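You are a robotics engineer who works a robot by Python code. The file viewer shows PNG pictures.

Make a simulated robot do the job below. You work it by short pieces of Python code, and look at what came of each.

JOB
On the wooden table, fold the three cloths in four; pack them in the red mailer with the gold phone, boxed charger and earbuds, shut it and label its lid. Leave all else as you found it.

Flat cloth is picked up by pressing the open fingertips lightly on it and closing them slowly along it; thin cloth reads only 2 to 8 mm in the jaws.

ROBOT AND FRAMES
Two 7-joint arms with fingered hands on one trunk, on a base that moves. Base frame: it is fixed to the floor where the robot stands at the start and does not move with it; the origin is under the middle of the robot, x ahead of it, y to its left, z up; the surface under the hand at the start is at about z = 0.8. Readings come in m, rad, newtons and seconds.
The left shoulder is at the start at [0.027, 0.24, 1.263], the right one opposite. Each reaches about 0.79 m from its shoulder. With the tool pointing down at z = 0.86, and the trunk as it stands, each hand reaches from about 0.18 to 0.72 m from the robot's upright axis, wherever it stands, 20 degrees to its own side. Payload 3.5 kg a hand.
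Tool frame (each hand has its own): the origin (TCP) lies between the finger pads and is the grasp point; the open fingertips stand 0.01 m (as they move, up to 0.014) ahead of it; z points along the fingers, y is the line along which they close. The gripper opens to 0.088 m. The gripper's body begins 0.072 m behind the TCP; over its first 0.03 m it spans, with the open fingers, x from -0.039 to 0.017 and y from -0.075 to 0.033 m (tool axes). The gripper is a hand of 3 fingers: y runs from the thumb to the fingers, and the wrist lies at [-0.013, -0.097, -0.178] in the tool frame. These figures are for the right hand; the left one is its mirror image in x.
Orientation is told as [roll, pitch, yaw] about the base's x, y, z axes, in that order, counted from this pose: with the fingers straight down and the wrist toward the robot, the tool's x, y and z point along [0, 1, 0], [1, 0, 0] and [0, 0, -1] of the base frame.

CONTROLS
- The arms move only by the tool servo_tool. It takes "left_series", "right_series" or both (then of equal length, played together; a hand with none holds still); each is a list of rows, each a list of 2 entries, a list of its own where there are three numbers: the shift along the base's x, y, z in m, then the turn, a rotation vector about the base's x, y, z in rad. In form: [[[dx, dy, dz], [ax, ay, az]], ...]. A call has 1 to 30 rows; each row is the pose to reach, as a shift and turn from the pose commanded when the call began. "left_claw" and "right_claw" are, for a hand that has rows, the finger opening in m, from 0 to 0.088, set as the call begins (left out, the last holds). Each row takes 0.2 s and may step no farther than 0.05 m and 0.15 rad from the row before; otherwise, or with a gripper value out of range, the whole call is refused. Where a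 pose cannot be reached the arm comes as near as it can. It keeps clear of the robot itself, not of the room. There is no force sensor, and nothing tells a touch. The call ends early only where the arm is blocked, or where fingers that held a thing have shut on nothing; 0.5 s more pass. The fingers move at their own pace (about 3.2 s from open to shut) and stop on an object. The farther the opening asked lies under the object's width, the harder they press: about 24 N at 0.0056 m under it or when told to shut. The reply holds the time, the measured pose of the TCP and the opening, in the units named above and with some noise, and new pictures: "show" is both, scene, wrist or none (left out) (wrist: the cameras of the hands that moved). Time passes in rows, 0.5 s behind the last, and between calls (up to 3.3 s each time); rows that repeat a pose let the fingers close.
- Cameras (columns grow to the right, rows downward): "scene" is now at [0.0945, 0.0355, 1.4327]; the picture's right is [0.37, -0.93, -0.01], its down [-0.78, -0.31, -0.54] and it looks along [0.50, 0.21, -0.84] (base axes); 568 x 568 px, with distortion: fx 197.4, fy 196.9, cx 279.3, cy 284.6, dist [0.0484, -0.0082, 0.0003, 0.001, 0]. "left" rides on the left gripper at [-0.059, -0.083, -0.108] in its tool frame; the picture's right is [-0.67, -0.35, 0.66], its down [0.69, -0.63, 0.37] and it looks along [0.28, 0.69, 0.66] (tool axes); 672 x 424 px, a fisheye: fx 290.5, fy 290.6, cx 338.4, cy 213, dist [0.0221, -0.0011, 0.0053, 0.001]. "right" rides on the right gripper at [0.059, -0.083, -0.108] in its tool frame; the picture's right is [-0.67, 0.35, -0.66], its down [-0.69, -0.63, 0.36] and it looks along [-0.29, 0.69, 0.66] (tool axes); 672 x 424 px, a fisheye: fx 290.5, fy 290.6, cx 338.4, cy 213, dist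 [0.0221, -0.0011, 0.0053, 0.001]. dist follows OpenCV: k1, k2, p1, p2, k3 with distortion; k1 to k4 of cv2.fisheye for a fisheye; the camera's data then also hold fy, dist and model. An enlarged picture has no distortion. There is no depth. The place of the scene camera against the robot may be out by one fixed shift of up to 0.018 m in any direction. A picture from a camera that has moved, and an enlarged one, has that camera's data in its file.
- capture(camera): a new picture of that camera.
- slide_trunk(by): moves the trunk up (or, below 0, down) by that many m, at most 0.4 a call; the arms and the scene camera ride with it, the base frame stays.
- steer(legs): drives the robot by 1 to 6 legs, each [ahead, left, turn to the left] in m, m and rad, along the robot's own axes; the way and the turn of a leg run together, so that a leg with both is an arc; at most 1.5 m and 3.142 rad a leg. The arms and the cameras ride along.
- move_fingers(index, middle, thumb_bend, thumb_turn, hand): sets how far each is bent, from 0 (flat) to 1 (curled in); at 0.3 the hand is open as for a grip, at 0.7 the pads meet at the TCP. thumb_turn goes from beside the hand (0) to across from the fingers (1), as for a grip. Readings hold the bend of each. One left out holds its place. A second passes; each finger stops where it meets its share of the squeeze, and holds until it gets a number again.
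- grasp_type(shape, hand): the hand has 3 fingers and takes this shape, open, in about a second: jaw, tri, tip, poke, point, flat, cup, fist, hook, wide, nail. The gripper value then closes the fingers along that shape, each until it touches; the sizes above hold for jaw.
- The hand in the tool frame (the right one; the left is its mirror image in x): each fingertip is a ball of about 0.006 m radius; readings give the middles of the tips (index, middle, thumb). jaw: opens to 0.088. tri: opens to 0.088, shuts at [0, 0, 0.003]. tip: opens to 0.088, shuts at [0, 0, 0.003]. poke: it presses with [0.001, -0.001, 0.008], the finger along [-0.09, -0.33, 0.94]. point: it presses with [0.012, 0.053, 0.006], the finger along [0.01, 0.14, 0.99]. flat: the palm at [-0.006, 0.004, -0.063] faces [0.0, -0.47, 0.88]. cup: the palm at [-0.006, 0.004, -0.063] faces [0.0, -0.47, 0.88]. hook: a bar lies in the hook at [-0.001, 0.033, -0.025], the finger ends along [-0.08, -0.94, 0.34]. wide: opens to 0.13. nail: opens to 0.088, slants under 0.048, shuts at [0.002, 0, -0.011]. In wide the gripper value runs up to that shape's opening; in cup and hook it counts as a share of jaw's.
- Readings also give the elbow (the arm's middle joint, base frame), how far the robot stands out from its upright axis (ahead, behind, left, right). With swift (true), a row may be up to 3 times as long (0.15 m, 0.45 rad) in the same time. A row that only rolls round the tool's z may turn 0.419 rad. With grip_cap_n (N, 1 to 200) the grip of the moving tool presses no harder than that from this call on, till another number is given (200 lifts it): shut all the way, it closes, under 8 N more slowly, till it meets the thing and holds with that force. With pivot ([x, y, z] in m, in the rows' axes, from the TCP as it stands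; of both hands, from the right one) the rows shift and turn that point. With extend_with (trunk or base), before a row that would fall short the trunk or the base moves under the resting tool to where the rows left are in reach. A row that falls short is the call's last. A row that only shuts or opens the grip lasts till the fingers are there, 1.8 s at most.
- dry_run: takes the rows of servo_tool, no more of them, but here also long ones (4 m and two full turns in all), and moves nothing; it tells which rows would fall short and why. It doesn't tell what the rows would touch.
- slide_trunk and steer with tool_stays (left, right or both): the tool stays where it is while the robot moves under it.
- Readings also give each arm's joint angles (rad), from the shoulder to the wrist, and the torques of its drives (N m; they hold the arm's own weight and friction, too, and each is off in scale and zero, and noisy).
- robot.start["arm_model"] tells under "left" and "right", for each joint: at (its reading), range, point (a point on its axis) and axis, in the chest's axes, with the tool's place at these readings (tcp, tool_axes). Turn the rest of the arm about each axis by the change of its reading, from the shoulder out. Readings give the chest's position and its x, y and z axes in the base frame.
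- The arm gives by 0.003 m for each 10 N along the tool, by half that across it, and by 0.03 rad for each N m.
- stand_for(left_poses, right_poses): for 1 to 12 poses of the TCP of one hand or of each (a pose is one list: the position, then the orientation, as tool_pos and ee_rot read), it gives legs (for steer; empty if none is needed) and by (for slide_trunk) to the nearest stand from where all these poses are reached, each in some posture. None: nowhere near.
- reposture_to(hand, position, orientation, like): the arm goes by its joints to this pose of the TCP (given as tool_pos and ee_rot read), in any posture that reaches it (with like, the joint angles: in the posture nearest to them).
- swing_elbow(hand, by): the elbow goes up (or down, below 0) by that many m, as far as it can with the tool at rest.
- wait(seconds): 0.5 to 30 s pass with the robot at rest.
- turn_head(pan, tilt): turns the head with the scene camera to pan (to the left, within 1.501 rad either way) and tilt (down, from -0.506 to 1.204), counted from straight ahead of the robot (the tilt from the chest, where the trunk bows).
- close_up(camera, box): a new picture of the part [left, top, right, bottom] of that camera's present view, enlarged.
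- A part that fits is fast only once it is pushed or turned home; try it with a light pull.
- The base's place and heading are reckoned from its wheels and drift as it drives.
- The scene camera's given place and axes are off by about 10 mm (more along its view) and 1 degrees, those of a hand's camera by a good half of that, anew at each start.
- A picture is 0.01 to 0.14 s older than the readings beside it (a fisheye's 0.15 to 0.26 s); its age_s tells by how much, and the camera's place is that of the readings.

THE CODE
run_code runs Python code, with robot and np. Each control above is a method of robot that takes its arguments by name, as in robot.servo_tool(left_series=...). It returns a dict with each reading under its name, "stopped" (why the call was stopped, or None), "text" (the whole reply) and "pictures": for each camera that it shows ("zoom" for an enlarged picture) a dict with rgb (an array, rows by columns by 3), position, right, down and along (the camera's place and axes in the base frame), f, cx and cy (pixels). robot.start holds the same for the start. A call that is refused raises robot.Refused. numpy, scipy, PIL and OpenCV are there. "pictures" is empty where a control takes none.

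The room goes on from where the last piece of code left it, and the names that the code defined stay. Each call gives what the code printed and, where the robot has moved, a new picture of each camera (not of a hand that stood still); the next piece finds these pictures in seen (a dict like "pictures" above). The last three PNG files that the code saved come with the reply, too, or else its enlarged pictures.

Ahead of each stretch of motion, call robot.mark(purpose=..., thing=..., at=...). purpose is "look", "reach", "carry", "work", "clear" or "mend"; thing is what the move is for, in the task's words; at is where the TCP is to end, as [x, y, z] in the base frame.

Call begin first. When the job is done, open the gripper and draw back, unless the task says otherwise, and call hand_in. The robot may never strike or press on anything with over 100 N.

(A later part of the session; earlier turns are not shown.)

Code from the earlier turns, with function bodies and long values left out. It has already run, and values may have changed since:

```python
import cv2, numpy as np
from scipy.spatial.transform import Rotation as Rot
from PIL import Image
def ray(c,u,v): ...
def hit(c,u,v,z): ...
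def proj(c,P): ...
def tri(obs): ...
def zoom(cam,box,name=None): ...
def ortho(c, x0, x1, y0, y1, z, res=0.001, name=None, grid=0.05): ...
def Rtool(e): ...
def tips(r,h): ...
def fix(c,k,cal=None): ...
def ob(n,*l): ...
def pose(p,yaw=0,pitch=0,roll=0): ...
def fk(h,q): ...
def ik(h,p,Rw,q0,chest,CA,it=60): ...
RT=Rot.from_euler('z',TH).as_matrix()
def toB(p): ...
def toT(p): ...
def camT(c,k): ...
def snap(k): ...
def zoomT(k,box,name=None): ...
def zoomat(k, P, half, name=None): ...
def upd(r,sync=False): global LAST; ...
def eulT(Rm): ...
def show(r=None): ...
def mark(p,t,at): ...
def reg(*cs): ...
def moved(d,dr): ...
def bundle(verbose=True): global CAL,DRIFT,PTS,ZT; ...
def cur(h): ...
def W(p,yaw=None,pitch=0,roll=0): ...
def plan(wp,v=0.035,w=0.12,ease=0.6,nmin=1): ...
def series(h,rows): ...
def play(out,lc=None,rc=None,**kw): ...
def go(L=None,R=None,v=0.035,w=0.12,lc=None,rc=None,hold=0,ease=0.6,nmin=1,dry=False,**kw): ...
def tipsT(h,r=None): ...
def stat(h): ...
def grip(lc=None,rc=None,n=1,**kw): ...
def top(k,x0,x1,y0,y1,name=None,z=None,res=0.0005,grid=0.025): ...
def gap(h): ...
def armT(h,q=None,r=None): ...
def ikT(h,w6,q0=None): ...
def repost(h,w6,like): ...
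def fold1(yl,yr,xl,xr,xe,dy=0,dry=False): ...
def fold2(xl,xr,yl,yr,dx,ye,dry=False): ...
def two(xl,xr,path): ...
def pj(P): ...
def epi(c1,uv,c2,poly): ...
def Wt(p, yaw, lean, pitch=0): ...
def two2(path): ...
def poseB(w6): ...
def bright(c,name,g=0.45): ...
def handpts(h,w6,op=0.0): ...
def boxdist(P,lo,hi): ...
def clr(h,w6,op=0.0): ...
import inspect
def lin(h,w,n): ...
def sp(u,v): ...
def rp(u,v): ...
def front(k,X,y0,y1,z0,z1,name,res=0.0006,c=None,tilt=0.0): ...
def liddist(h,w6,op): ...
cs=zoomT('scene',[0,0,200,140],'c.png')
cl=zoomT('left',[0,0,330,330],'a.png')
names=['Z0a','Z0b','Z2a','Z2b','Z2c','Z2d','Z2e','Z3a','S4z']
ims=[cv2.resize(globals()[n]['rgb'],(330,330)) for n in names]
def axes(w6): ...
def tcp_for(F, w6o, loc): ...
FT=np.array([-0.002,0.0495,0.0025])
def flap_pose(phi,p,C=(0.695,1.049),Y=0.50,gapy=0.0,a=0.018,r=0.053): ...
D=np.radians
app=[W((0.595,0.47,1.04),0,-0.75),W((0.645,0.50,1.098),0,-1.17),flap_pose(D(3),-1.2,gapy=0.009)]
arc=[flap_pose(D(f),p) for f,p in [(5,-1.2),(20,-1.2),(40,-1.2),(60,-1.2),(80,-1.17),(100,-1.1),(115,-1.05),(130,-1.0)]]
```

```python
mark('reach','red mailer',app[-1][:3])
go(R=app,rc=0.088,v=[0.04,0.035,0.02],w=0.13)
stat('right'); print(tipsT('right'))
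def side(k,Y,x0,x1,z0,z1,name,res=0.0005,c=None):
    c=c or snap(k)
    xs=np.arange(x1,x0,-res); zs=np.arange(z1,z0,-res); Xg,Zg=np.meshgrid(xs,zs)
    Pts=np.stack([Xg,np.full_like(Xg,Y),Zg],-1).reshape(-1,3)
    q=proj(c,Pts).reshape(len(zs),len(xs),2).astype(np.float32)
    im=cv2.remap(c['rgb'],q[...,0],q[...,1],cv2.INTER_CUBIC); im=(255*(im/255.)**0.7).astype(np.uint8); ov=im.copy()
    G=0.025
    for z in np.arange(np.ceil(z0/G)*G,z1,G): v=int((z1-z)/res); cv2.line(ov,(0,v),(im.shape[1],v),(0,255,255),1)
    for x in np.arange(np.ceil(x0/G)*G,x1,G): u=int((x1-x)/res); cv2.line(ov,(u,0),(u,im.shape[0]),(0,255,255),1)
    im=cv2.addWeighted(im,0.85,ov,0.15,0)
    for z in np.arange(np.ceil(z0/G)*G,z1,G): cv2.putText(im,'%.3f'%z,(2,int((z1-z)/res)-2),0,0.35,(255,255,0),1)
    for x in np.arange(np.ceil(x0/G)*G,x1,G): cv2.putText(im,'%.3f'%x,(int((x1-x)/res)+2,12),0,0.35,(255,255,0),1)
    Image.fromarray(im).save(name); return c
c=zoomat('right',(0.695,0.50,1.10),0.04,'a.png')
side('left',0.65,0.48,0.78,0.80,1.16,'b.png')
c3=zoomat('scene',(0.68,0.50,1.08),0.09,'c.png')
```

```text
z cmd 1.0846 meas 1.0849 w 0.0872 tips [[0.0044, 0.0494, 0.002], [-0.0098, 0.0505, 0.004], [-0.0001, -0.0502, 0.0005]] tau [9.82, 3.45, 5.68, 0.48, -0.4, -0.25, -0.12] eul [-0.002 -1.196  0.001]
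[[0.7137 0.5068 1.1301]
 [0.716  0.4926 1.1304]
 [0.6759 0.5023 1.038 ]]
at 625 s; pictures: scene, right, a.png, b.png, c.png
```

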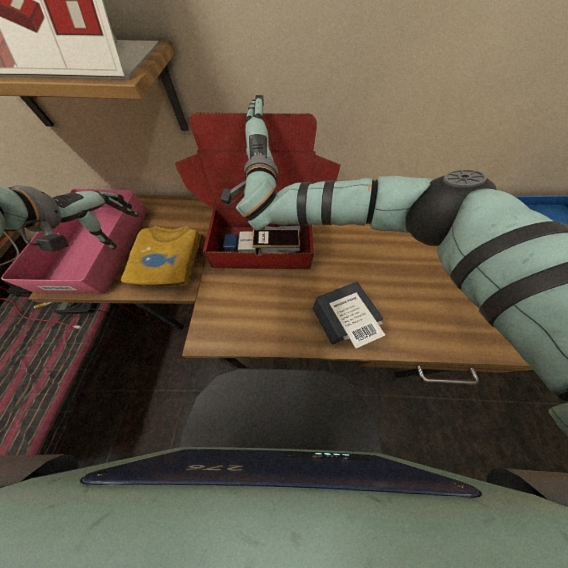

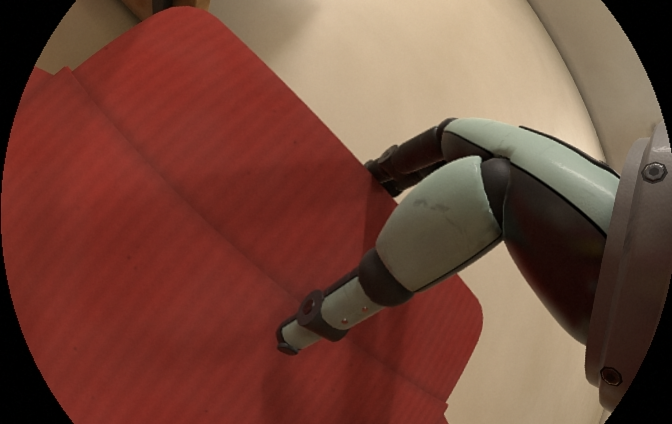

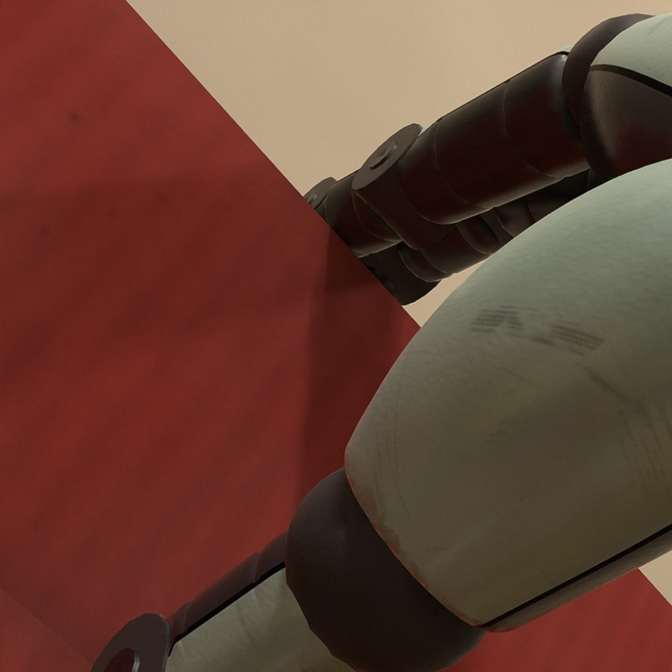

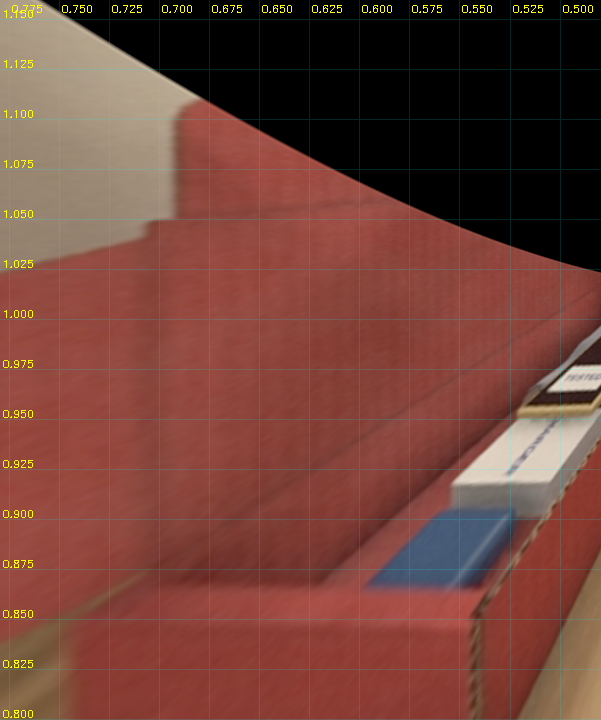

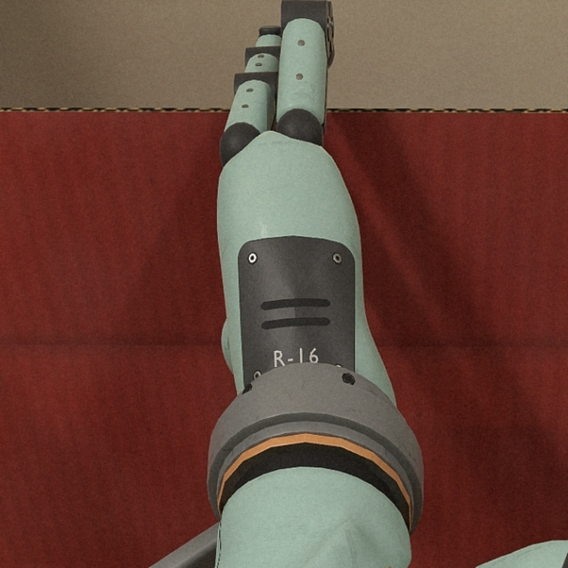

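```python
mark('work','red mailer',arc[-1][:3])
go(R=[flap_pose(D(f),-1.2) for f in (5,20,33,45)],v=0.015)
stat('right'); print(tipsT('right'))
cl=side('left',0.652,0.48,0.78,0.80,1.16,'b.png')
c3=zoomat('scene',(0.66,0.515,1.0),0.2,'c.png')
```

```text
z cmd 1.0550 meas 1.0651 w 0.0836 tips [[0.0052, 0.0597, -0.0035], [-0.0098, 0.0505, 0.004], [-0.0001, -0.0502, 0.0005]] tau [1.13, 2.67, -1.21, -0.84, 3.33, 1.81, -0.53] eul [ 0.01  -1.217 -0.009]
[[0.6555 0.508  1.1223]
 [0.6593 0.493  1.1111]
 [0.6212 0.503  1.0178]]
at 626 s; pictures: scene, right, b.png, c.png
```

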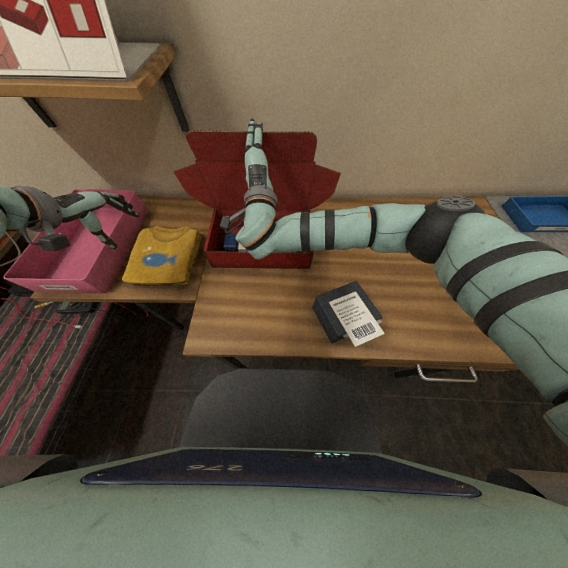

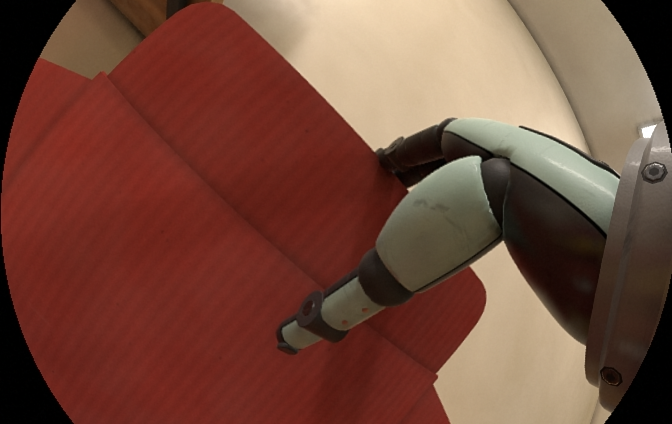

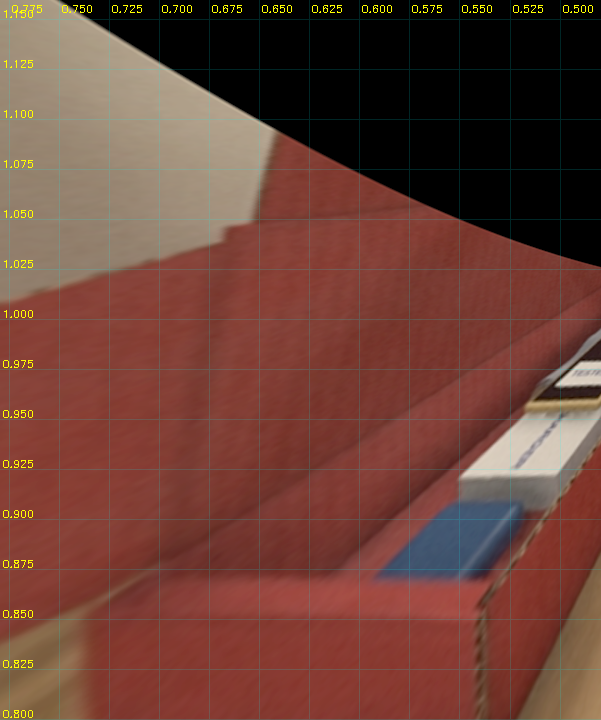

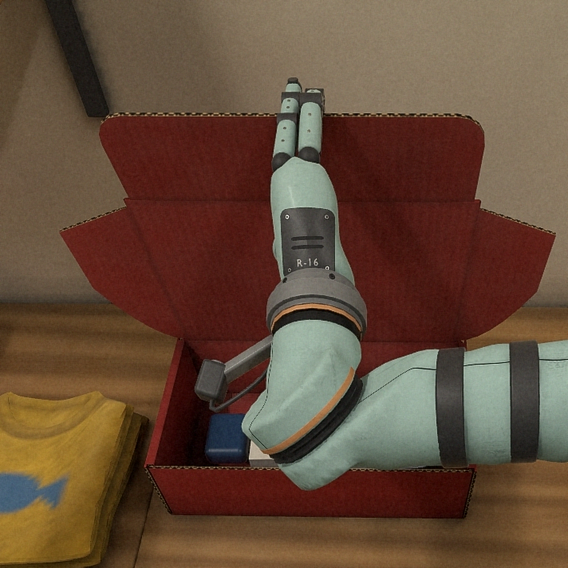

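```python
cr=snap('right')
print('notch L',tri([(c3,125,200),(cr,103,73)]),'R',tri([(c3,479,201),(cr,437,377)]))
print('edge',epi(c3,(200,114),cr,[(240,18),(290,65),(340,115),(372,148)]))
meas=lambda h: np.r_[toT(LAST[h+'_tool_pos']),eulT(RT.T@Rtool(LAST[h+'_ee_rot']))]
m=meas('right'); print(m)
```

```text
notch L (array([0.6558, 0.6505, 1.0484]), [0.0007660431619311462, 0.0007660431619310547]) R (array([0.655 , 0.3706, 1.0476]), [0.0005799960936847177, 0.0005799960936846728])
edge (array([0.6363, 0.5704, 1.1161]), 0.0004, array([306.,  81.]))
[ 0.6381  0.503   1.0651  0.01   -1.217  -0.009 ]
at 626 s; pictures: none, as the robot has not moved
```

```python
CT=np.array([-0.002,0.048,-0.020])
def cp(X,z,p,Y=0.50): return tcp_for([X,Y,z],[0,p,0],CT)
Rp=[cp(0.637,1.112,-1.28),cp(0.637,1.112,-1.53),cp(0.637,1.110,-1.62),cp(0.637,1.1065,-1.71)]
for w in Rp:
    q,e=ikT('right',w); A=armT('right',q); print(np.round(w,3),'elbow',np.round(A[3],3),'wrist',np.round(A[5],3),round(e,4),'thumb',np.round(np.array(w[:3])+axes(w)@[0,-0.05,0.0005],3),clr('right',w,0.088)['front'])
t=go(R=Rp,dry=True)
if 'every row' in t:
    go(R=Rp,v=0.015,w=0.07)
    stat('right'); print(tipsT('right'))
    cl=side('left',0.65,0.48,0.78,0.80,1.16,'b.png')
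    c3=zoomat('scene',(0.66,0.515,1.0),0.2,'c.png')
```

```text
[ 0.642  0.502  1.06   0.    -1.28   0.   ] elbow [0.381 0.219 1.092] wrist [0.444 0.489 1.019] 0.0001 thumb [0.629 0.502 1.012] 0.102
[ 0.655  0.502  1.063  0.    -1.53   0.   ] elbow [0.375 0.24  1.078] wrist [0.473 0.489 0.974] 0.0002 thumb [0.653 0.502 1.013] 0.077
[ 0.659  0.502  1.063  0.    -1.62   0.   ] elbow [0.371 0.252 1.071] wrist [0.486 0.489 0.958] 0.0001 thumb [0.662 0.502 1.013] 0.068
[ 0.663  0.502  1.062  0.    -1.71   0.   ] elbow [0.365 0.267 1.063] wrist [0.501 0.489 0.941] 0.0001 thumb [0.671 0.502 1.012] 0.061
5 rows: every row is in reach
right fingertips at the last pose, as now bent (base frame): [[0.675, 0.251, 1.121], [0.684, 0.237, 1.112], [0.695, 0.248, 1.013]]
z cmd 1.0617 meas 1.0645 w 0.0824 tips [[0.0049, 0.037, 0.0056], [-0.0081, 0.0496, 0.0032], [-0.0001, -0.0502, 0.0005]] tau [7.26, 2.67, 3.01, -0.42, 0.53, 0.46, -0.17] eul [ 3.122 -1.431 -3.119]
[[0.6627 0.5071 1.1019]
 [0.6586 0.4941 1.114 ]
 [0.6698 0.5024 1.0149]]
at 628 s; pictures: scene, right, b.png, c.png
```

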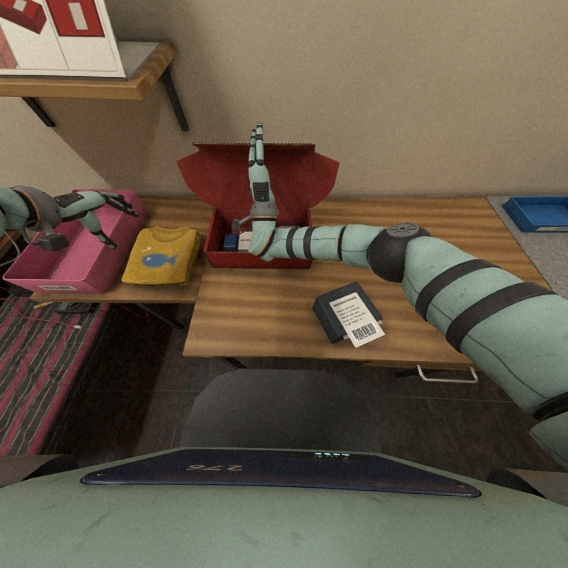

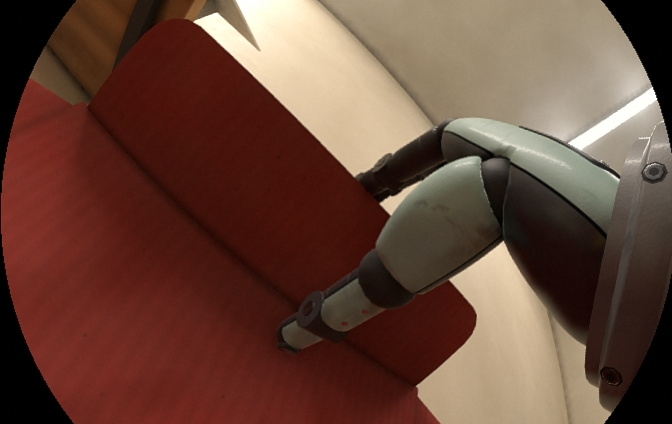

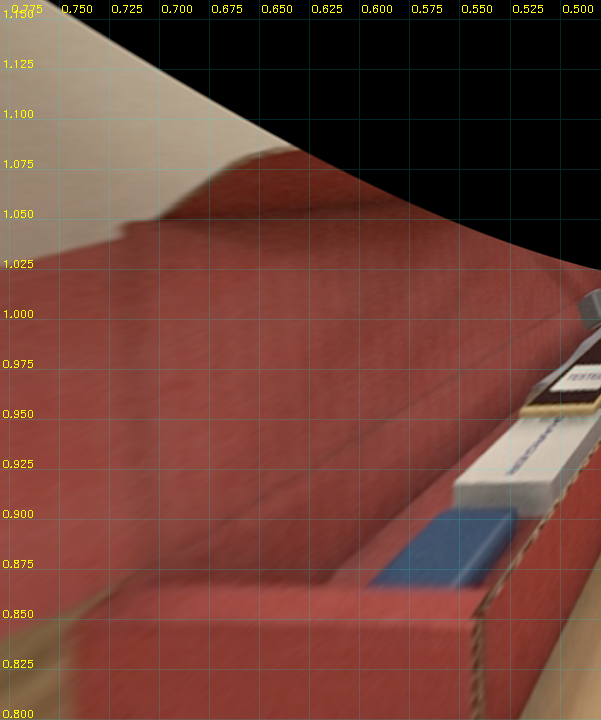

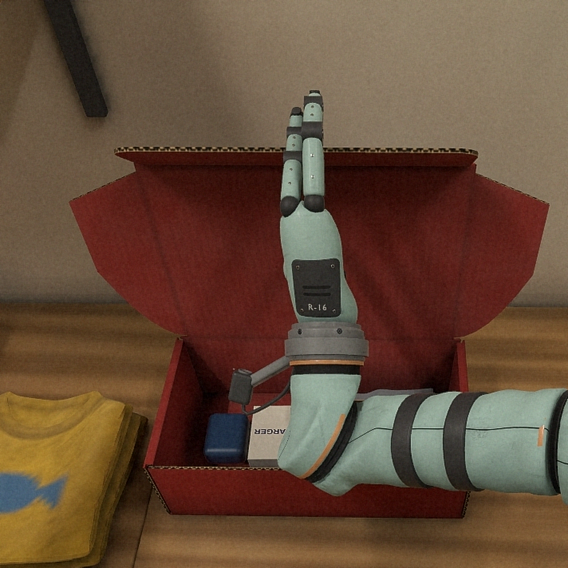

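```python
src=inspect.getsource(plan).replace("a=[cur(h)]\n","a=[near(cur(h),l[0])]\n")
def near(a,x):
    if len(x)<6 or x[5] is None: return a
    x=np.array(x[3:],float); c1=a[3:].copy(); c2=np.array([c1[0]+np.pi,np.pi-c1[1],c1[2]+np.pi])
    c=[x+((k-x+np.pi)%(2*np.pi)-np.pi) for k in (c1,c2)]
    b=min(c,key=lambda k:np.abs(k-x).sum()); return np.r_[a[:3],b]
exec(src,globals())
print(near(cur('right'),cp(0.63,1.09,-1.5)))
cr=snap('right')
print('notch L',tri([(c3,134,166),(cr,86,103)]),'R',tri([(c3,476,167),(cr,416,389)]))
print('edge',epi(c3,(200,152),cr,[(200,25),(250,72),(300,122),(355,178)]))
print(LAST['right_bend'])
```

```text
[ 0.6635  0.502   1.0617  0.     -1.71    0.    ]
notch L (array([0.7026, 0.6503, 1.0503]), [0.0017373778531153598, 0.001737377853115464]) R (array([0.7029, 0.3694, 1.0495]), [0.0018049026769208173, 0.0018049026769206729])
edge (array([0.6453, 0.5785, 1.0885]), 0.0, array([266.,  88.]))
[0.38, 0.3, 0.33, 0.97]
at 628 s; pictures: none, as the robot has not moved
```

```python
C=(0.698,1.049)
Rp=[flap_pose(D(f),p,C=C) for f,p in [(62,-1.58),(75,-1.38),(90,-1.22),(105,-1.12),(118,-1.05)]]
print(np.round(Rp,3))
t=go(R=Rp,dry=True)
if 'every row' in t:
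    go(R=Rp,v=0.018,w=0.1,rc=0.088)
    stat('right'); print(tipsT('right'))
    cl=side('left',0.649,0.48,0.78,0.80,1.16,'b.png')
    c3=zoomat('scene',(0.66,0.515,1.0),0.2,'c.png')
```

```text
[[ 0.65   0.502  1.041  0.    -1.58   0.   ]
 [ 0.635  0.502  1.023  0.    -1.38   0.   ]
 [ 0.626  0.502  1.011  0.    -1.22   0.   ]
 [ 0.621  0.502  0.999  0.    -1.12   0.   ]
 [ 0.621  0.502  0.989  0.    -1.05   0.   ]]
7 rows: every row is in reach
right fingertips at the last pose, as now bent (base frame): [[0.667, 0.251, 1.019], [0.673, 0.237, 1.031], [0.621, 0.241, 0.946]]
z cmd 0.9893 meas 0.9918 w 0.0822 tips [[0.0045, 0.0491, 0.0025], [-0.0088, 0.051, 0.0027], [-0.0001, -0.0502, 0.0005]] tau [7.48, 2.43, 4.3, 0.98, 0.53, 0.4, -0.19] eul [ 0.007 -1.056 -0.002]
[[0.6456 0.5072 1.0333]
 [0.6468 0.4939 1.0348]
 [0.595  0.5027 0.9479]]
at 631 s; pictures: scene, right, b.png, c.png
```

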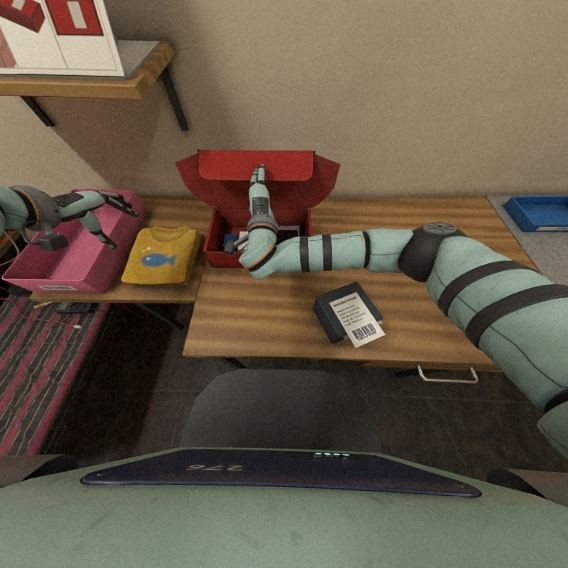

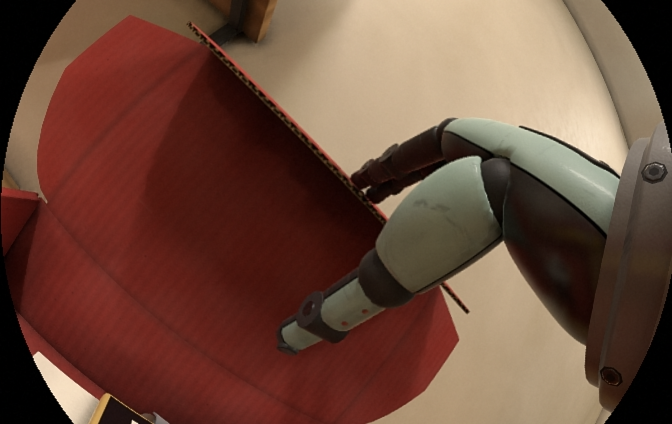

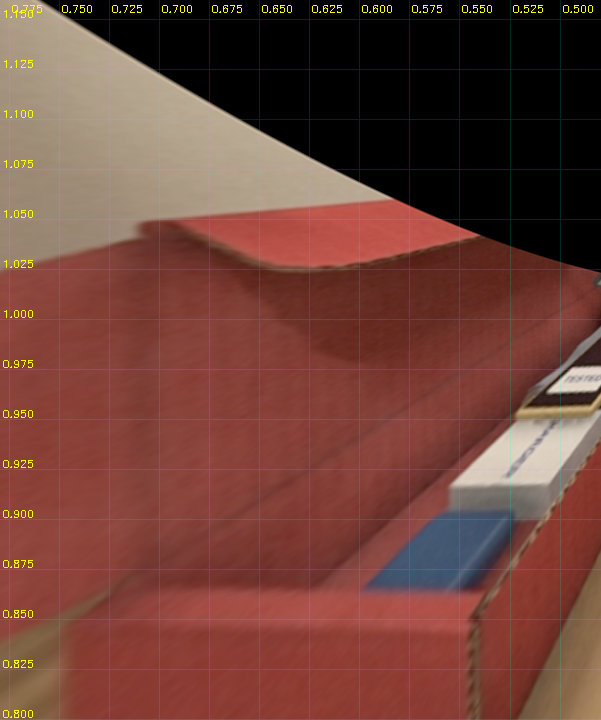

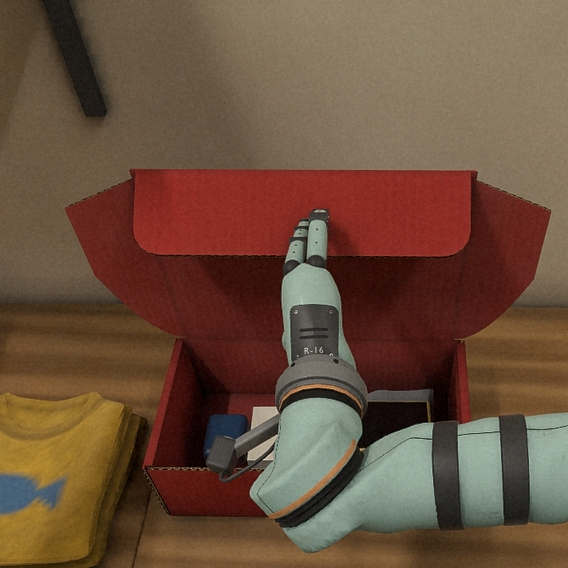

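```python
go(R=[flap_pose(D(f),p,C=C) for f,p in [(105,-1.08),(88,-1.1)]],v=0.015)
stat('right'); print(tipsT('right'))
cl=side('left',0.649,0.48,0.78,0.80,1.16,'b.png')
c3=zoomat('scene',(0.66,0.515,1.0),0.2,'c.png')
```

```text
z cmd 1.0157 meas 1.0171 w 0.0842 tips [[0.0055, 0.0475, 0.0031], [-0.0088, 0.0482, 0.0023], [-0.0001, -0.0502, 0.0005]] tau [8.57, 1.77, 4.83, 0.72, 0.0, 0.09, -0.07] eul [ 0.002 -1.1   -0.002]
[[0.6443 0.5075 1.058 ]
 [0.6439 0.4932 1.059 ]
 [0.5977 0.502  0.9721]]
at 631 s; pictures: scene, right, b.png, c.png
```

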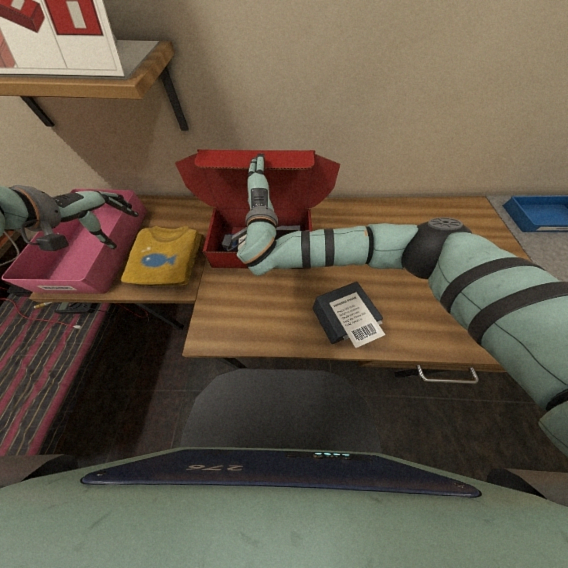

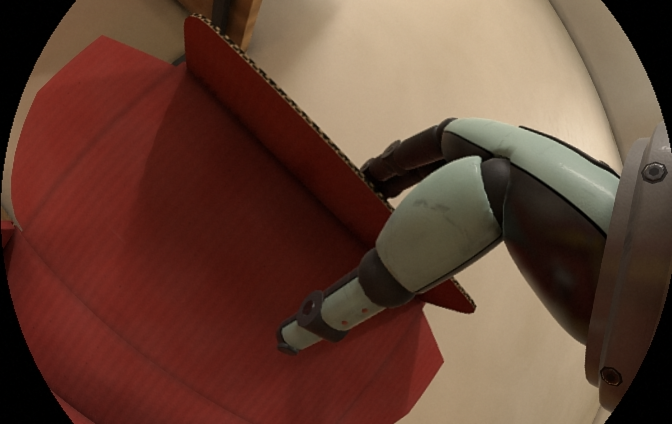

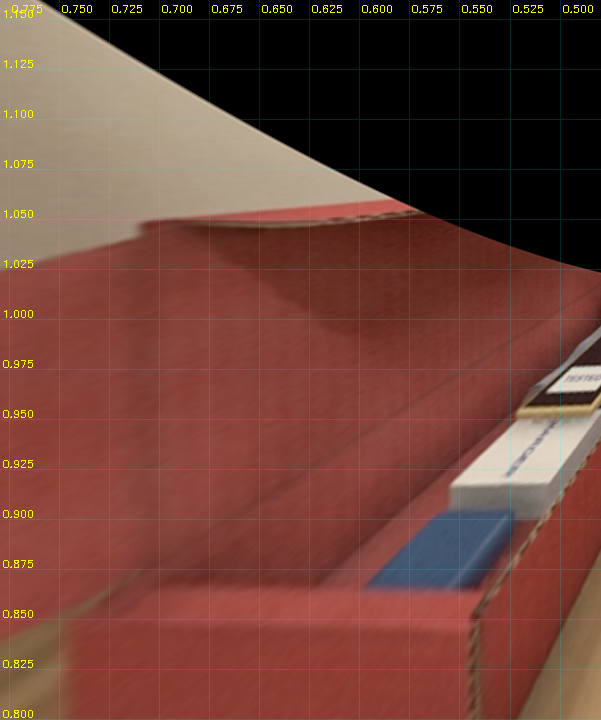

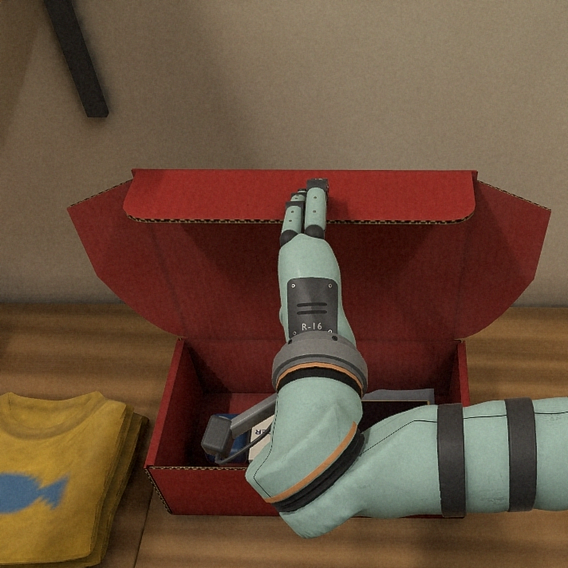

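```python
c=zoomat('right',(0.64,0.50,1.052),0.02,'a.png')
cl=side('left',0.649,0.58,0.74,0.98,1.10,'b.png',res=0.0003)
c3=zoomat('scene',(0.64,0.50,1.05),0.045,'c.png')
cr=snap('right')
print(epi(c3,(60,330),cr,[(205,22),(250,62),(300,108),(365,178)]))
```

```text
(array([0.6214, 0.5387, 1.0525]), 0.0003, array([331., 141.]))
at 631 s; pictures: a.png, b.png, c.png
```

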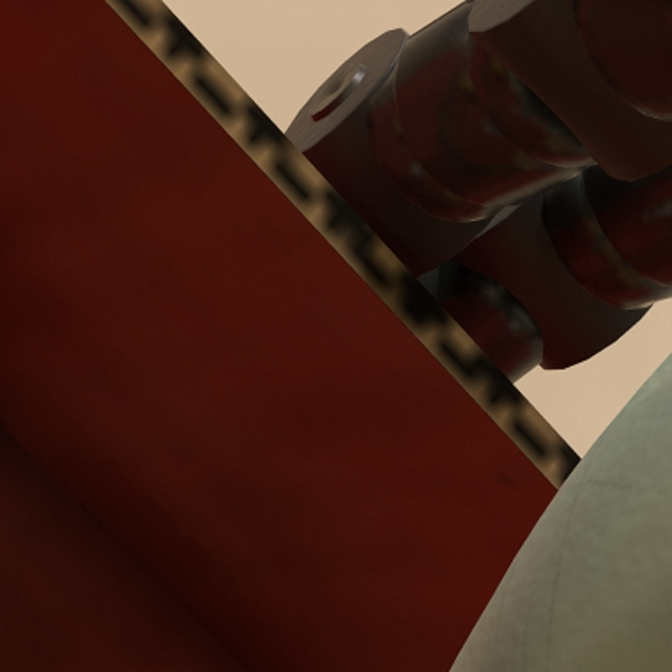

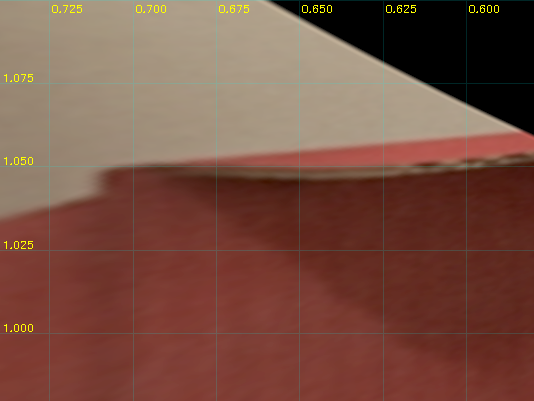

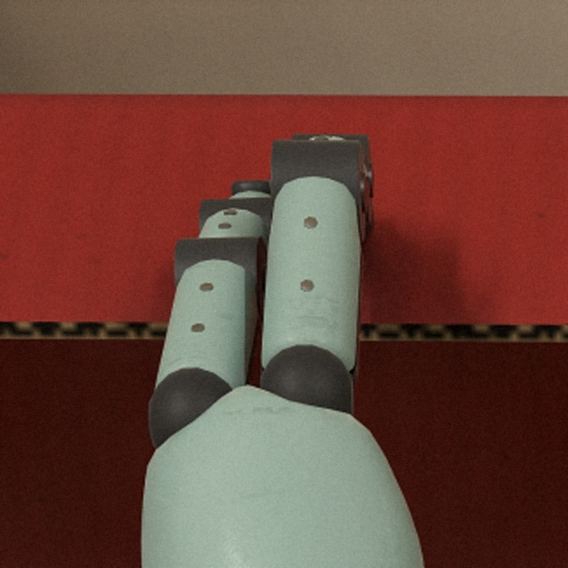

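```python
from scipy.spatial.transform import Slerp
G=dict(HX=0.691,HZ=0.881,YR=0.372,YL=0.651,S=0.115,WD=0.0725)
def ori(h,psi,tau): 
    return [np.pi/2-tau,0,psi-np.pi/2] if h=='right' else [-(np.pi/2-tau),0,np.pi/2-psi]
def mir(h,v): return np.array(v,float)*([1,1,1] if h=='right' else [-1,1,1])
def wingpt(h,al,phi,r,off=0.0,s=None):
    s=G['S'] if s is None else s; sg=-1 if h=='right' else 1
    u=np.array([-np.sin(al),0,np.cos(al)]); n=np.array([-np.cos(al),0,-np.sin(al)]); o=np.array([0,sg,0.])
    w=np.cos(phi)*o+np.sin(phi)*n; m=np.cos(phi)*n-np.sin(phi)*o
    return np.array([G['HX'],G['YR'] if h=='right' else G['YL'],G['HZ']])+s*u+r*w-off*m
CTW=(-0.002,0.0355,-0.021); TIP=(0.002,0.036,0.004)
def edge_pose(h,al,phi,psi,tau,d=(0,0,0)):
    P=wingpt(h,D(al),D(phi),G['WD'],0.001)+np.array(d)*([1,1,1] if h=='right' else [1,-1,1])
    return tcp_for(P,ori(h,D(psi),D(tau)),mir(h,CTW))
def tip_pose(h,al,phi,psi,tau,r):
    return tcp_for(wingpt(h,D(al),D(phi),r,0.0075),ori(h,D(psi),D(tau)),mir(h,TIP))
def blend(a,b,f,p=None):
    R=Slerp([0,1],Rot.from_euler('xyz',[a[3:],b[3:]]))(f).as_euler('xyz')
    return [*(np.array(a[:3])*(1-f)+np.array(b[:3])*f if p is None else p),*R]
A0=-2
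def seq(h):
    pre=edge_pose(h,A0,0,27,12,d=(-0.045,-0.028,0.005))
    near_=edge_pose(h,A0,0,26,12,d=(-0.004,-0.009,0))
    B=[edge_pose(h,A0,0,25,12),edge_pose(h,0,11,14,12),edge_pose(h,0,22,3,12)]
    Cc=[edge_pose(h,0,34,15,13),edge_pose(h,0,46,30,15),tip_pose(h,1,62,48,17,0.046),tip_pose(h,2,78,66,19,0.044),tip_pose(h,3,96,82,20,0.041)]
    Dd=[tip_pose(h,a,97,85,t,0.041) for a,t in [(15,22),(30,26),(43,30),(55,33)]]
    return pre,near_,B,Cc,Dd
SR=seq('right'); SL=seq('left')
up=flap_pose(D(67),-1.15,C=C); back=[0.545,0.47,1.05,0,-1.15,0]
Ra=[up,back,blend(back,SR[0],0.5,(0.55,0.37,1.02)),SR[0]]
l0=list(cur('left')); La=[blend(l0,SL[0],f) for f in (0.12,0.35,0.7)]+[SL[0]]
fl=lambda S:[S[1]]+S[2]+S[3]+S[4]
for h,l in (('right',Ra+fl(SR)),('left',La+fl(SL))):
    q=np.array(LAST[h+'_joint angles'])
    for w in l:
        q,e=ikT(h,w,q); A=armT(h,q); print(h[0],np.round(w,3),'el',np.round(A[3],2),'wr',np.round(A[5],2),np.round(q,1),round(e,4))
t=go(R=Ra+fl(SR),L=La+fl(SL),dry=True)
```

```text
r [ 0.63   0.502  1.033  0.    -1.15   0.   ] el [0.38 0.21 1.08] wr [0.43 0.49 1.02] [ 1.3  0.3 -1.4  1.5  0.  -1.9  2.4] 0.0
r [ 0.545  0.47   1.05   0.    -1.15   0.   ] el [0.36 0.17 1.05] wr [0.34 0.46 1.03] [ 1.2  0.4 -1.4  2.   0.  -2.1  2.3] 0.0
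r [ 0.55   0.37   1.02   1.037 -0.681 -0.927] el [0.3  0.09 0.99] wr [0.35 0.37 1.02] [ 0.8  0.6 -1.1  2.1 -0.1 -2.   2.8] 0.0003
r [ 0.654  0.313  0.998  1.361  0.    -1.1  ] el [0.27 0.11 0.95] wr [0.45 0.32 1.02] [ 0.7  0.5 -0.6  1.8 -0.1 -1.4  3. ] 0.0003
r [ 0.695  0.332  0.993  1.361  0.    -1.117] el [0.29 0.15 0.96] wr [0.49 0.34 1.02] [ 0.8  0.4 -0.6  1.6 -0.2 -1.3  3. ] 0.0002
r [ 0.7    0.341  0.993  1.361  0.    -1.134] el [0.3  0.16 0.96] wr [0.5  0.35 1.02] [ 0.8  0.3 -0.6  1.6 -0.2 -1.3  3. ] 0.0002
r [ 0.69   0.34   0.994  1.361  0.    -1.326] el [0.28 0.22 0.94] wr [0.5  0.39 1.02] [ 0.7  0.1 -0.5  1.5 -0.4 -1.5  3. ] 0.0003
r [ 0.684  0.341  0.994  1.361  0.    -1.518] el [0.26 0.29 0.94] wr [0.5  0.43 1.02] [ 0.7 -0.2 -0.3  1.4 -0.7 -1.5  3. ] 0.0003
r [ 0.662  0.351  0.993  1.344  0.    -1.309] el [0.24 0.26 0.91] wr [0.47 0.4  1.02] [ 0.6 -0.1 -0.4  1.6 -0.6 -1.4  2.7] 0.0
r [ 0.64   0.362  0.992  1.309  0.    -1.047] el [0.22 0.22 0.9 ] wr [0.44 0.36 1.03] [ 0.5  0.1 -0.4  1.8 -0.3 -1.2  2.5] 0.0001
r [ 0.622  0.365  0.995  1.274  0.    -0.733] el [0.23 0.14 0.91] wr [0.43 0.3  1.03] [ 0.5  0.3 -0.4  1.9  0.1 -1.1  2.3] 0.0002
r [ 0.611  0.366  0.994  1.239  0.    -0.419] el [0.24 0.07 0.96] wr [0.45 0.25 1.04] [ 0.6  0.6 -0.5  1.9  0.5 -0.8  2. ] 0.0001
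r [ 0.607  0.369  0.993  1.222  0.    -0.14 ] el [0.28 0.02 1.03] wr [0.49 0.21 1.04] [ 0.8  0.9 -0.8  1.8  1.  -0.4  1.7] 0.0002
r [ 0.585  0.368  0.981  1.187  0.    -0.087] el [0.27 0.01 1.04] wr [0.47 0.21 1.04] [ 0.8  0.9 -0.8  1.8  1.  -0.4  1.6] 0.0002
r [ 0.561  0.368  0.96   1.117  0.    -0.087] el [0.25 0.   1.03] wr [0.45 0.21 1.03] [ 0.7  0.9 -0.8  1.9  0.9 -0.5  1.7] 0.0003
r [ 0.546  0.368  0.937  1.047  0.    -0.087] el [0.24 0.   1.02] wr [0.44 0.22 1.01] [ 0.7  0.9 -0.8  1.9  0.9 -0.6  1.7] 0.0001
r [ 0.537  0.368  0.913  0.995  0.    -0.087] el [0.24 0.01 1.01] wr [0.43 0.22 1.  ] [ 0.6  0.9 -0.8  1.9  0.8 -0.6  1.7] 0.0002
l [ 0.518  0.789  0.991 -0.157 -0.283 -0.139] el [0.13 0.98 1.12] wr [0.38 0.85 1.13] [ 0.1  1.4 -0.   2.1  1.3 -0.9  0.9] 0.0002
l [ 0.554  0.769  0.993 -0.496 -0.363  0.209] el [0.14 0.96 1.04] wr [0.39 0.83 1.1 ] [ 0.2  1.1 -0.   2.1  1.  -0.9  1.2] 0.0001
l [ 0.607  0.737  0.996 -1.014 -0.261  0.74 ] el [0.17 0.85 0.93] wr [0.42 0.78 1.05] [ 0.3  0.6  0.   2.   0.5 -1.   1.7] 0.0001
l [ 0.654  0.71   0.998 -1.361  0.     1.1  ] el [0.2  0.71 0.89] wr [0.45 0.7  1.02] [ 0.4  0.1  0.1  1.9  0.  -0.9  2. ] 0.0001
l [ 0.695  0.691  0.993 -1.361  0.     1.117] el [0.23 0.69 0.9 ] wr [0.49 0.68 1.02] [ 0.5  0.1  0.1  1.7 -0.1 -0.8  2. ] 0.0001
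l [ 0.7    0.682  0.993 -1.361  0.     1.134] el [0.24 0.68 0.9 ] wr [0.5  0.67 1.02] [ 0.5  0.   0.1  1.7 -0.2 -0.8  2. ] 0.0002
l [ 0.69   0.683  0.994 -1.361  0.     1.326] el [0.23 0.63 0.91] wr [0.5  0.63 1.02] [ 0.5 -0.2  0.2  1.7 -0.5 -0.9  2.2] 0.0002
l [ 0.684  0.682  0.994 -1.361  0.     1.518] el [0.23 0.59 0.92] wr [0.5  0.59 1.02] [ 0.6 -0.3  0.2  1.6 -0.9 -0.9  2.4] 0.0003
l [ 0.662  0.672  0.993 -1.344  0.     1.309] el [0.21 0.61 0.9 ] wr [0.47 0.62 1.02] [ 0.5 -0.2  0.2  1.8 -0.5 -0.9  2.1] 0.0001
l [ 0.64   0.661  0.992 -1.309  0.     1.047] el [0.19 0.67 0.89] wr [0.44 0.66 1.03] [ 0.4 -0.1  0.1  1.9 -0.  -1.   1.8] 0.0001
l [ 0.622  0.658  0.995 -1.274  0.     0.733] el [0.19 0.76 0.89] wr [0.43 0.72 1.03] [ 0.3  0.2  0.1  2.   0.6 -1.   1.7] 0.0
l [ 0.611  0.657  0.994 -1.239  0.     0.419] el [0.2  0.84 0.93] wr [0.45 0.77 1.04] [ 0.4  0.6 -0.   1.9  1.1 -0.9  1.4] 0.0002
l [ 0.607  0.654  0.993 -1.222  0.     0.14 ] el [0.22 0.88 0.97] wr [0.49 0.81 1.04] [ 0.5  0.7 -0.1  1.7  1.7 -0.9  1. ] 0.0003
l [ 0.585  0.655  0.981 -1.187  0.     0.087] el [0.2  0.89 0.97] wr [0.47 0.82 1.04] [ 0.4  0.8 -0.1  1.7  1.7 -0.9  0.9] 0.0002
l [ 0.561  0.655  0.96  -1.117  0.     0.087] el [0.18 0.89 0.97] wr [0.45 0.81 1.03] [ 0.3  0.8 -0.1  1.8  1.7 -0.9  0.9] 0.0001
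l [ 0.546  0.655  0.937 -1.047  0.     0.087] el [0.17 0.9  0.96] wr [0.44 0.81 1.01] [ 0.3  0.8 -0.1  1.9  1.6 -0.9  0.9] 0.0003
l [ 0.537  0.655  0.913 -0.995  0.     0.087] el [0.16 0.89 0.96] wr [0.43 0.8  1.  ] [ 0.2  0.8 -0.1  1.9  1.5 -0.9  0.9] 0.0001
52 rows: every row is in reach
left fingertips at the last pose, as now bent (base frame): [[0.587, 0.387, 0.915], [0.588, 0.396, 0.903], [0.502, 0.376, 0.912]]
right fingertips at the last pose, as now bent (base frame): [[0.621, 0.108, 0.916], [0.622, 0.1, 0.904], [0.524, 0.102, 0.913]]
at 631 s; pictures: scene
```

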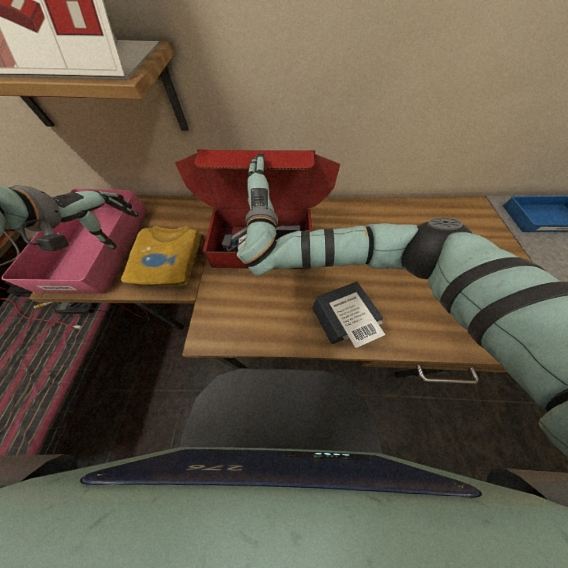

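```python
DISP=np.array([(0.30,0.33),(0.372,0.365),(0.48,0.27),(0.40,0.20),(0.30,0.215),(0.268,0.29)])
def armclear(A):
    cnt=(cv2.convexHull((DISP*1e4).astype(np.float32)))
    best=1
    for a,b,r0,r1 in ((A[0],A[3],0.065,0.062),(A[3],A[5],0.06,0.05)):
        for f in np.linspace(0,1,12):
            p=a*(1-f)+b*f; r=r0*(1-f)+r1*f
            d=max(0,-cv2.pointPolygonTest(cnt,(float(p[0]*1e4),float(p[1]*1e4)),True))/1e4
            best=min(best,np.hypot(d,max(0,p[2]-0.885))-r, np.hypot(max(0,0.255-p[0]),p[2]-0.8)-r)
    return best
def sim(h,rows,dz=0,q=None,dx=0):
    q=np.array(LAST[h+'_joint angles']) if q is None else q
    r=dict(LAST); r['chest position']=np.array(LAST['chest position'])+[dx,0,dz]; out=[]
    for w in rows:
        q,e=ik(h,toB(w[:3]),RT@Rtool(w[3:]),q,np.array(r['chest position']),np.array(r['chest axes']),100)
        A=armT(h,q,r); out.append((armclear(A),e,q.copy(),A[3],A[5]))
    return out
GAM=0
def ori(h,psi,tau):
    b=[np.pi/2-tau,0,psi-np.pi/2] if h=='right' else [-(np.pi/2-tau),0,np.pi/2-psi]
    g=GAM*np.clip((D(75)-psi)/D(45),0,1)
    Rm=Rtool(np.array(b))@Rot.from_euler('z',-g if h=='right' else g).as_matrix()
    return list(near(np.r_[0,0,0,eulT(Rm)],[0,0,0]+b)[3:])
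def seq(h,T0=12):
    pre=edge_pose(h,A0,0,27,T0,d=(-0.045,-0.028,0.005))
    near_=edge_pose(h,A0,0,26,T0,d=(-0.004,-0.009,0))
    B=[edge_pose(h,A0,0,25,T0),edge_pose(h,0,11,14,T0),edge_pose(h,0,22,3,T0)]
    Cc=[edge_pose(h,0,34,15,T0),edge_pose(h,0,46,30,T0),tip_pose(h,1,62,48,max(T0,17),0.046),tip_pose(h,2,78,66,max(T0,19),0.044),tip_pose(h,3,96,82,max(T0,20),0.041)]
    Dd=[tip_pose(h,a,97,85,max(t,T0),0.041) for a,t in [(15,22),(30,26),(43,30),(55,33)]]
    return pre,near_,B,Cc,Dd
for dz,dx in ((0,0),(0.09,-0.025)):
  for g in (0,20,35):
    for T0 in (12,22):
        GAM=D(g); SR=seq('right',T0); SL=seq('left',T0)
        Ra=[up,back,blend(back,SR[0],0.5,(0.55,0.37,1.02)),SR[0]]; La=[blend(l0,SL[0],f) for f in (0.12,0.35,0.7)]+[SL[0]]
        o=plan({'right':Ra+fl(SR),'left':La+fl(SL)})
        s={h:sim(h,o[h],dz,dx=dx) for h in o}
        print(dz,g,T0,{h:(round(min(x[0] for x in s[h]),3),round(max(x[1] for x in s[h]),4),round(max(x[2][6] for x in s[h]),2),round(min(x[3][2] for x in s[h]),3)) for h in s}, np.round(axes(SR[0])[:,1],2),np.round(axes(SL[0])[:,1],2))
```

```text
0 0 12 {'right': (np.float64(-0.017), np.float64(0.0003), np.float64(2.97), np.float64(0.902)), 'left': (np.float64(0.041), np.float64(0.0003), np.float64(2.39), np.float64(0.882))} [ 0.45 -0.89 -0.  ] [ 0.45  0.89 -0.  ]
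0 0 22 {'right': (np.float64(-0.01), np.float64(0.0003), np.float64(2.97), np.float64(0.925)), 'left': (np.float64(0.041), np.float64(0.0003), np.float64(2.51), np.float64(0.895))} [ 0.45 -0.89  0.  ] [0.45 0.89 0.  ]
0 20 12 {'right': (np.float64(-0.009), np.float64(0.0003), np.float64(2.97), np.float64(0.926)), 'left': (np.float64(0.042), np.float64(0.0003), np.float64(2.22), np.float64(0.878))} [ 0.49 -0.8   0.33] [0.49 0.8  0.33]
0 20 22 {'right': (np.float64(0.017), np.float64(0.0003), np.float64(2.97), np.float64(0.958)), 'left': (np.float64(0.041), np.float64(0.0003), np.float64(1.96), np.float64(0.881))} [ 0.54 -0.78  0.32] [0.54 0.78 0.32]
0 35 12 {'right': (np.float64(-0.002), np.float64(0.0003), np.float64(2.97), np.float64(0.94)), 'left': (np.float64(0.039), np.float64(0.0699), np.float64(0.98), np.float64(0.878))} [ 0.48 -0.68  0.56] [0.48 0.68 0.56]
0 35 22 {'right': (np.float64(0.038), np.float64(0.0003), np.float64(2.97), np.float64(0.982)), 'left': (np.float64(0.041), np.float64(0.0003), np.float64(1.62), np.float64(0.879))} [ 0.56 -0.63  0.53] [0.56 0.63 0.53]
0.09 0 12 {'right': (np.float64(0.054), np.float64(0.0344), np.float64(2.97), np.float64(0.977)), 'left': (np.float64(0.128), np.float64(0.0031), np.float64(2.74), np.float64(0.97))} [ 0.45 -0.89 -0.  ] [ 0.45  0.89 -0.  ]
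0.09 0 22 {'right': (np.float64(0.062), np.float64(0.0003), np.float64(2.97), np.float64(0.986)), 'left': (np.float64(0.133), np.float64(0.0003), np.float64(2.4), np.float64(0.973))} [ 0.45 -0.89  0.  ] [0.45 0.89 0.  ]
0.09 20 12 {'right': (np.float64(0.036), np.float64(0.0332), np.float64(2.97), np.float64(0.975)), 'left': (np.float64(0.118), np.float64(0.0125), np.float64(0.93), np.float64(0.969))} [ 0.49 -0.8   0.33] [0.49 0.8  0.33]
0.09 20 22 {'right': (np.float64(0.061), np.float64(0.0003), np.float64(2.97), np.float64(1.003)), 'left': (np.float64(0.124), np.float64(0.2325), np.float64(1.76), np.float64(0.97))} [ 0.54 -0.78  0.32] [0.54 0.78 0.32]
0.09 35 12 {'right': (np.float64(0.015), np.float64(0.0435), np.float64(2.97), np.float64(0.983)), 'left': (np.float64(0.096), np.float64(0.0004), np.float64(0.99), np.float64(0.972))} [ 0.48 -0.68  0.56] [0.48 0.68 0.56]
0.09 35 22 {'right': (np.float64(0.042), np.float64(0.0003), np.float64(2.97), np.float64(1.023)), 'left': (np.float64(0.116), np.float64(0.0287), np.float64(0.82), np.float64(0.969))} [ 0.56 -0.63  0.53] [0.56 0.63 0.53]
at 631 s; pictures: none, as the robot has not moved
```

```python
mark('clear','red mailer',back[:3])
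go(R=[up,[0.585,0.49,1.052,0,-1.15,0],back],v=[0.02,0.03,0.04])
mark('reach','red mailer',(0.70,0.341,0.983))
r=upd(robot.slide_trunk(by=0.09,tool_stays='both'),True); print(r['stopped'],r['chest position'],r['chest axes'],np.round(cur('right'),3),np.round(cur('left'),3),r['right_joint angles'],r['left_joint angles'])
cl=side('left',0.649,0.48,0.78,0.80,1.16,'b.png')
c3=zoomat('scene',(0.68,0.515,0.98),0.22,'c.png')
front('scene',0.696,0.25,0.78,0.85,1.17,'a.png',c=c3)
```

```text
None [0.0501, 0.1351, 1.2642] [[0.9957, 0.0837, -0.0388], [-0.0838, 0.9965, -0.0015], [0.0385, 0.0047, 0.9992]] [ 0.545  0.47   1.05  -0.005 -1.15   0.007] [ 0.499  0.799  0.989  0.004 -0.197 -0.297] [1.061, 0.342, -1.543, 1.681, -0.082, -2.046, 2.482] [0.148, 1.243, -0.283, 1.983, 1.157, -0.86, 0.588]
at 635 s; pictures: scene, right, b.png, c.png, a.png
```

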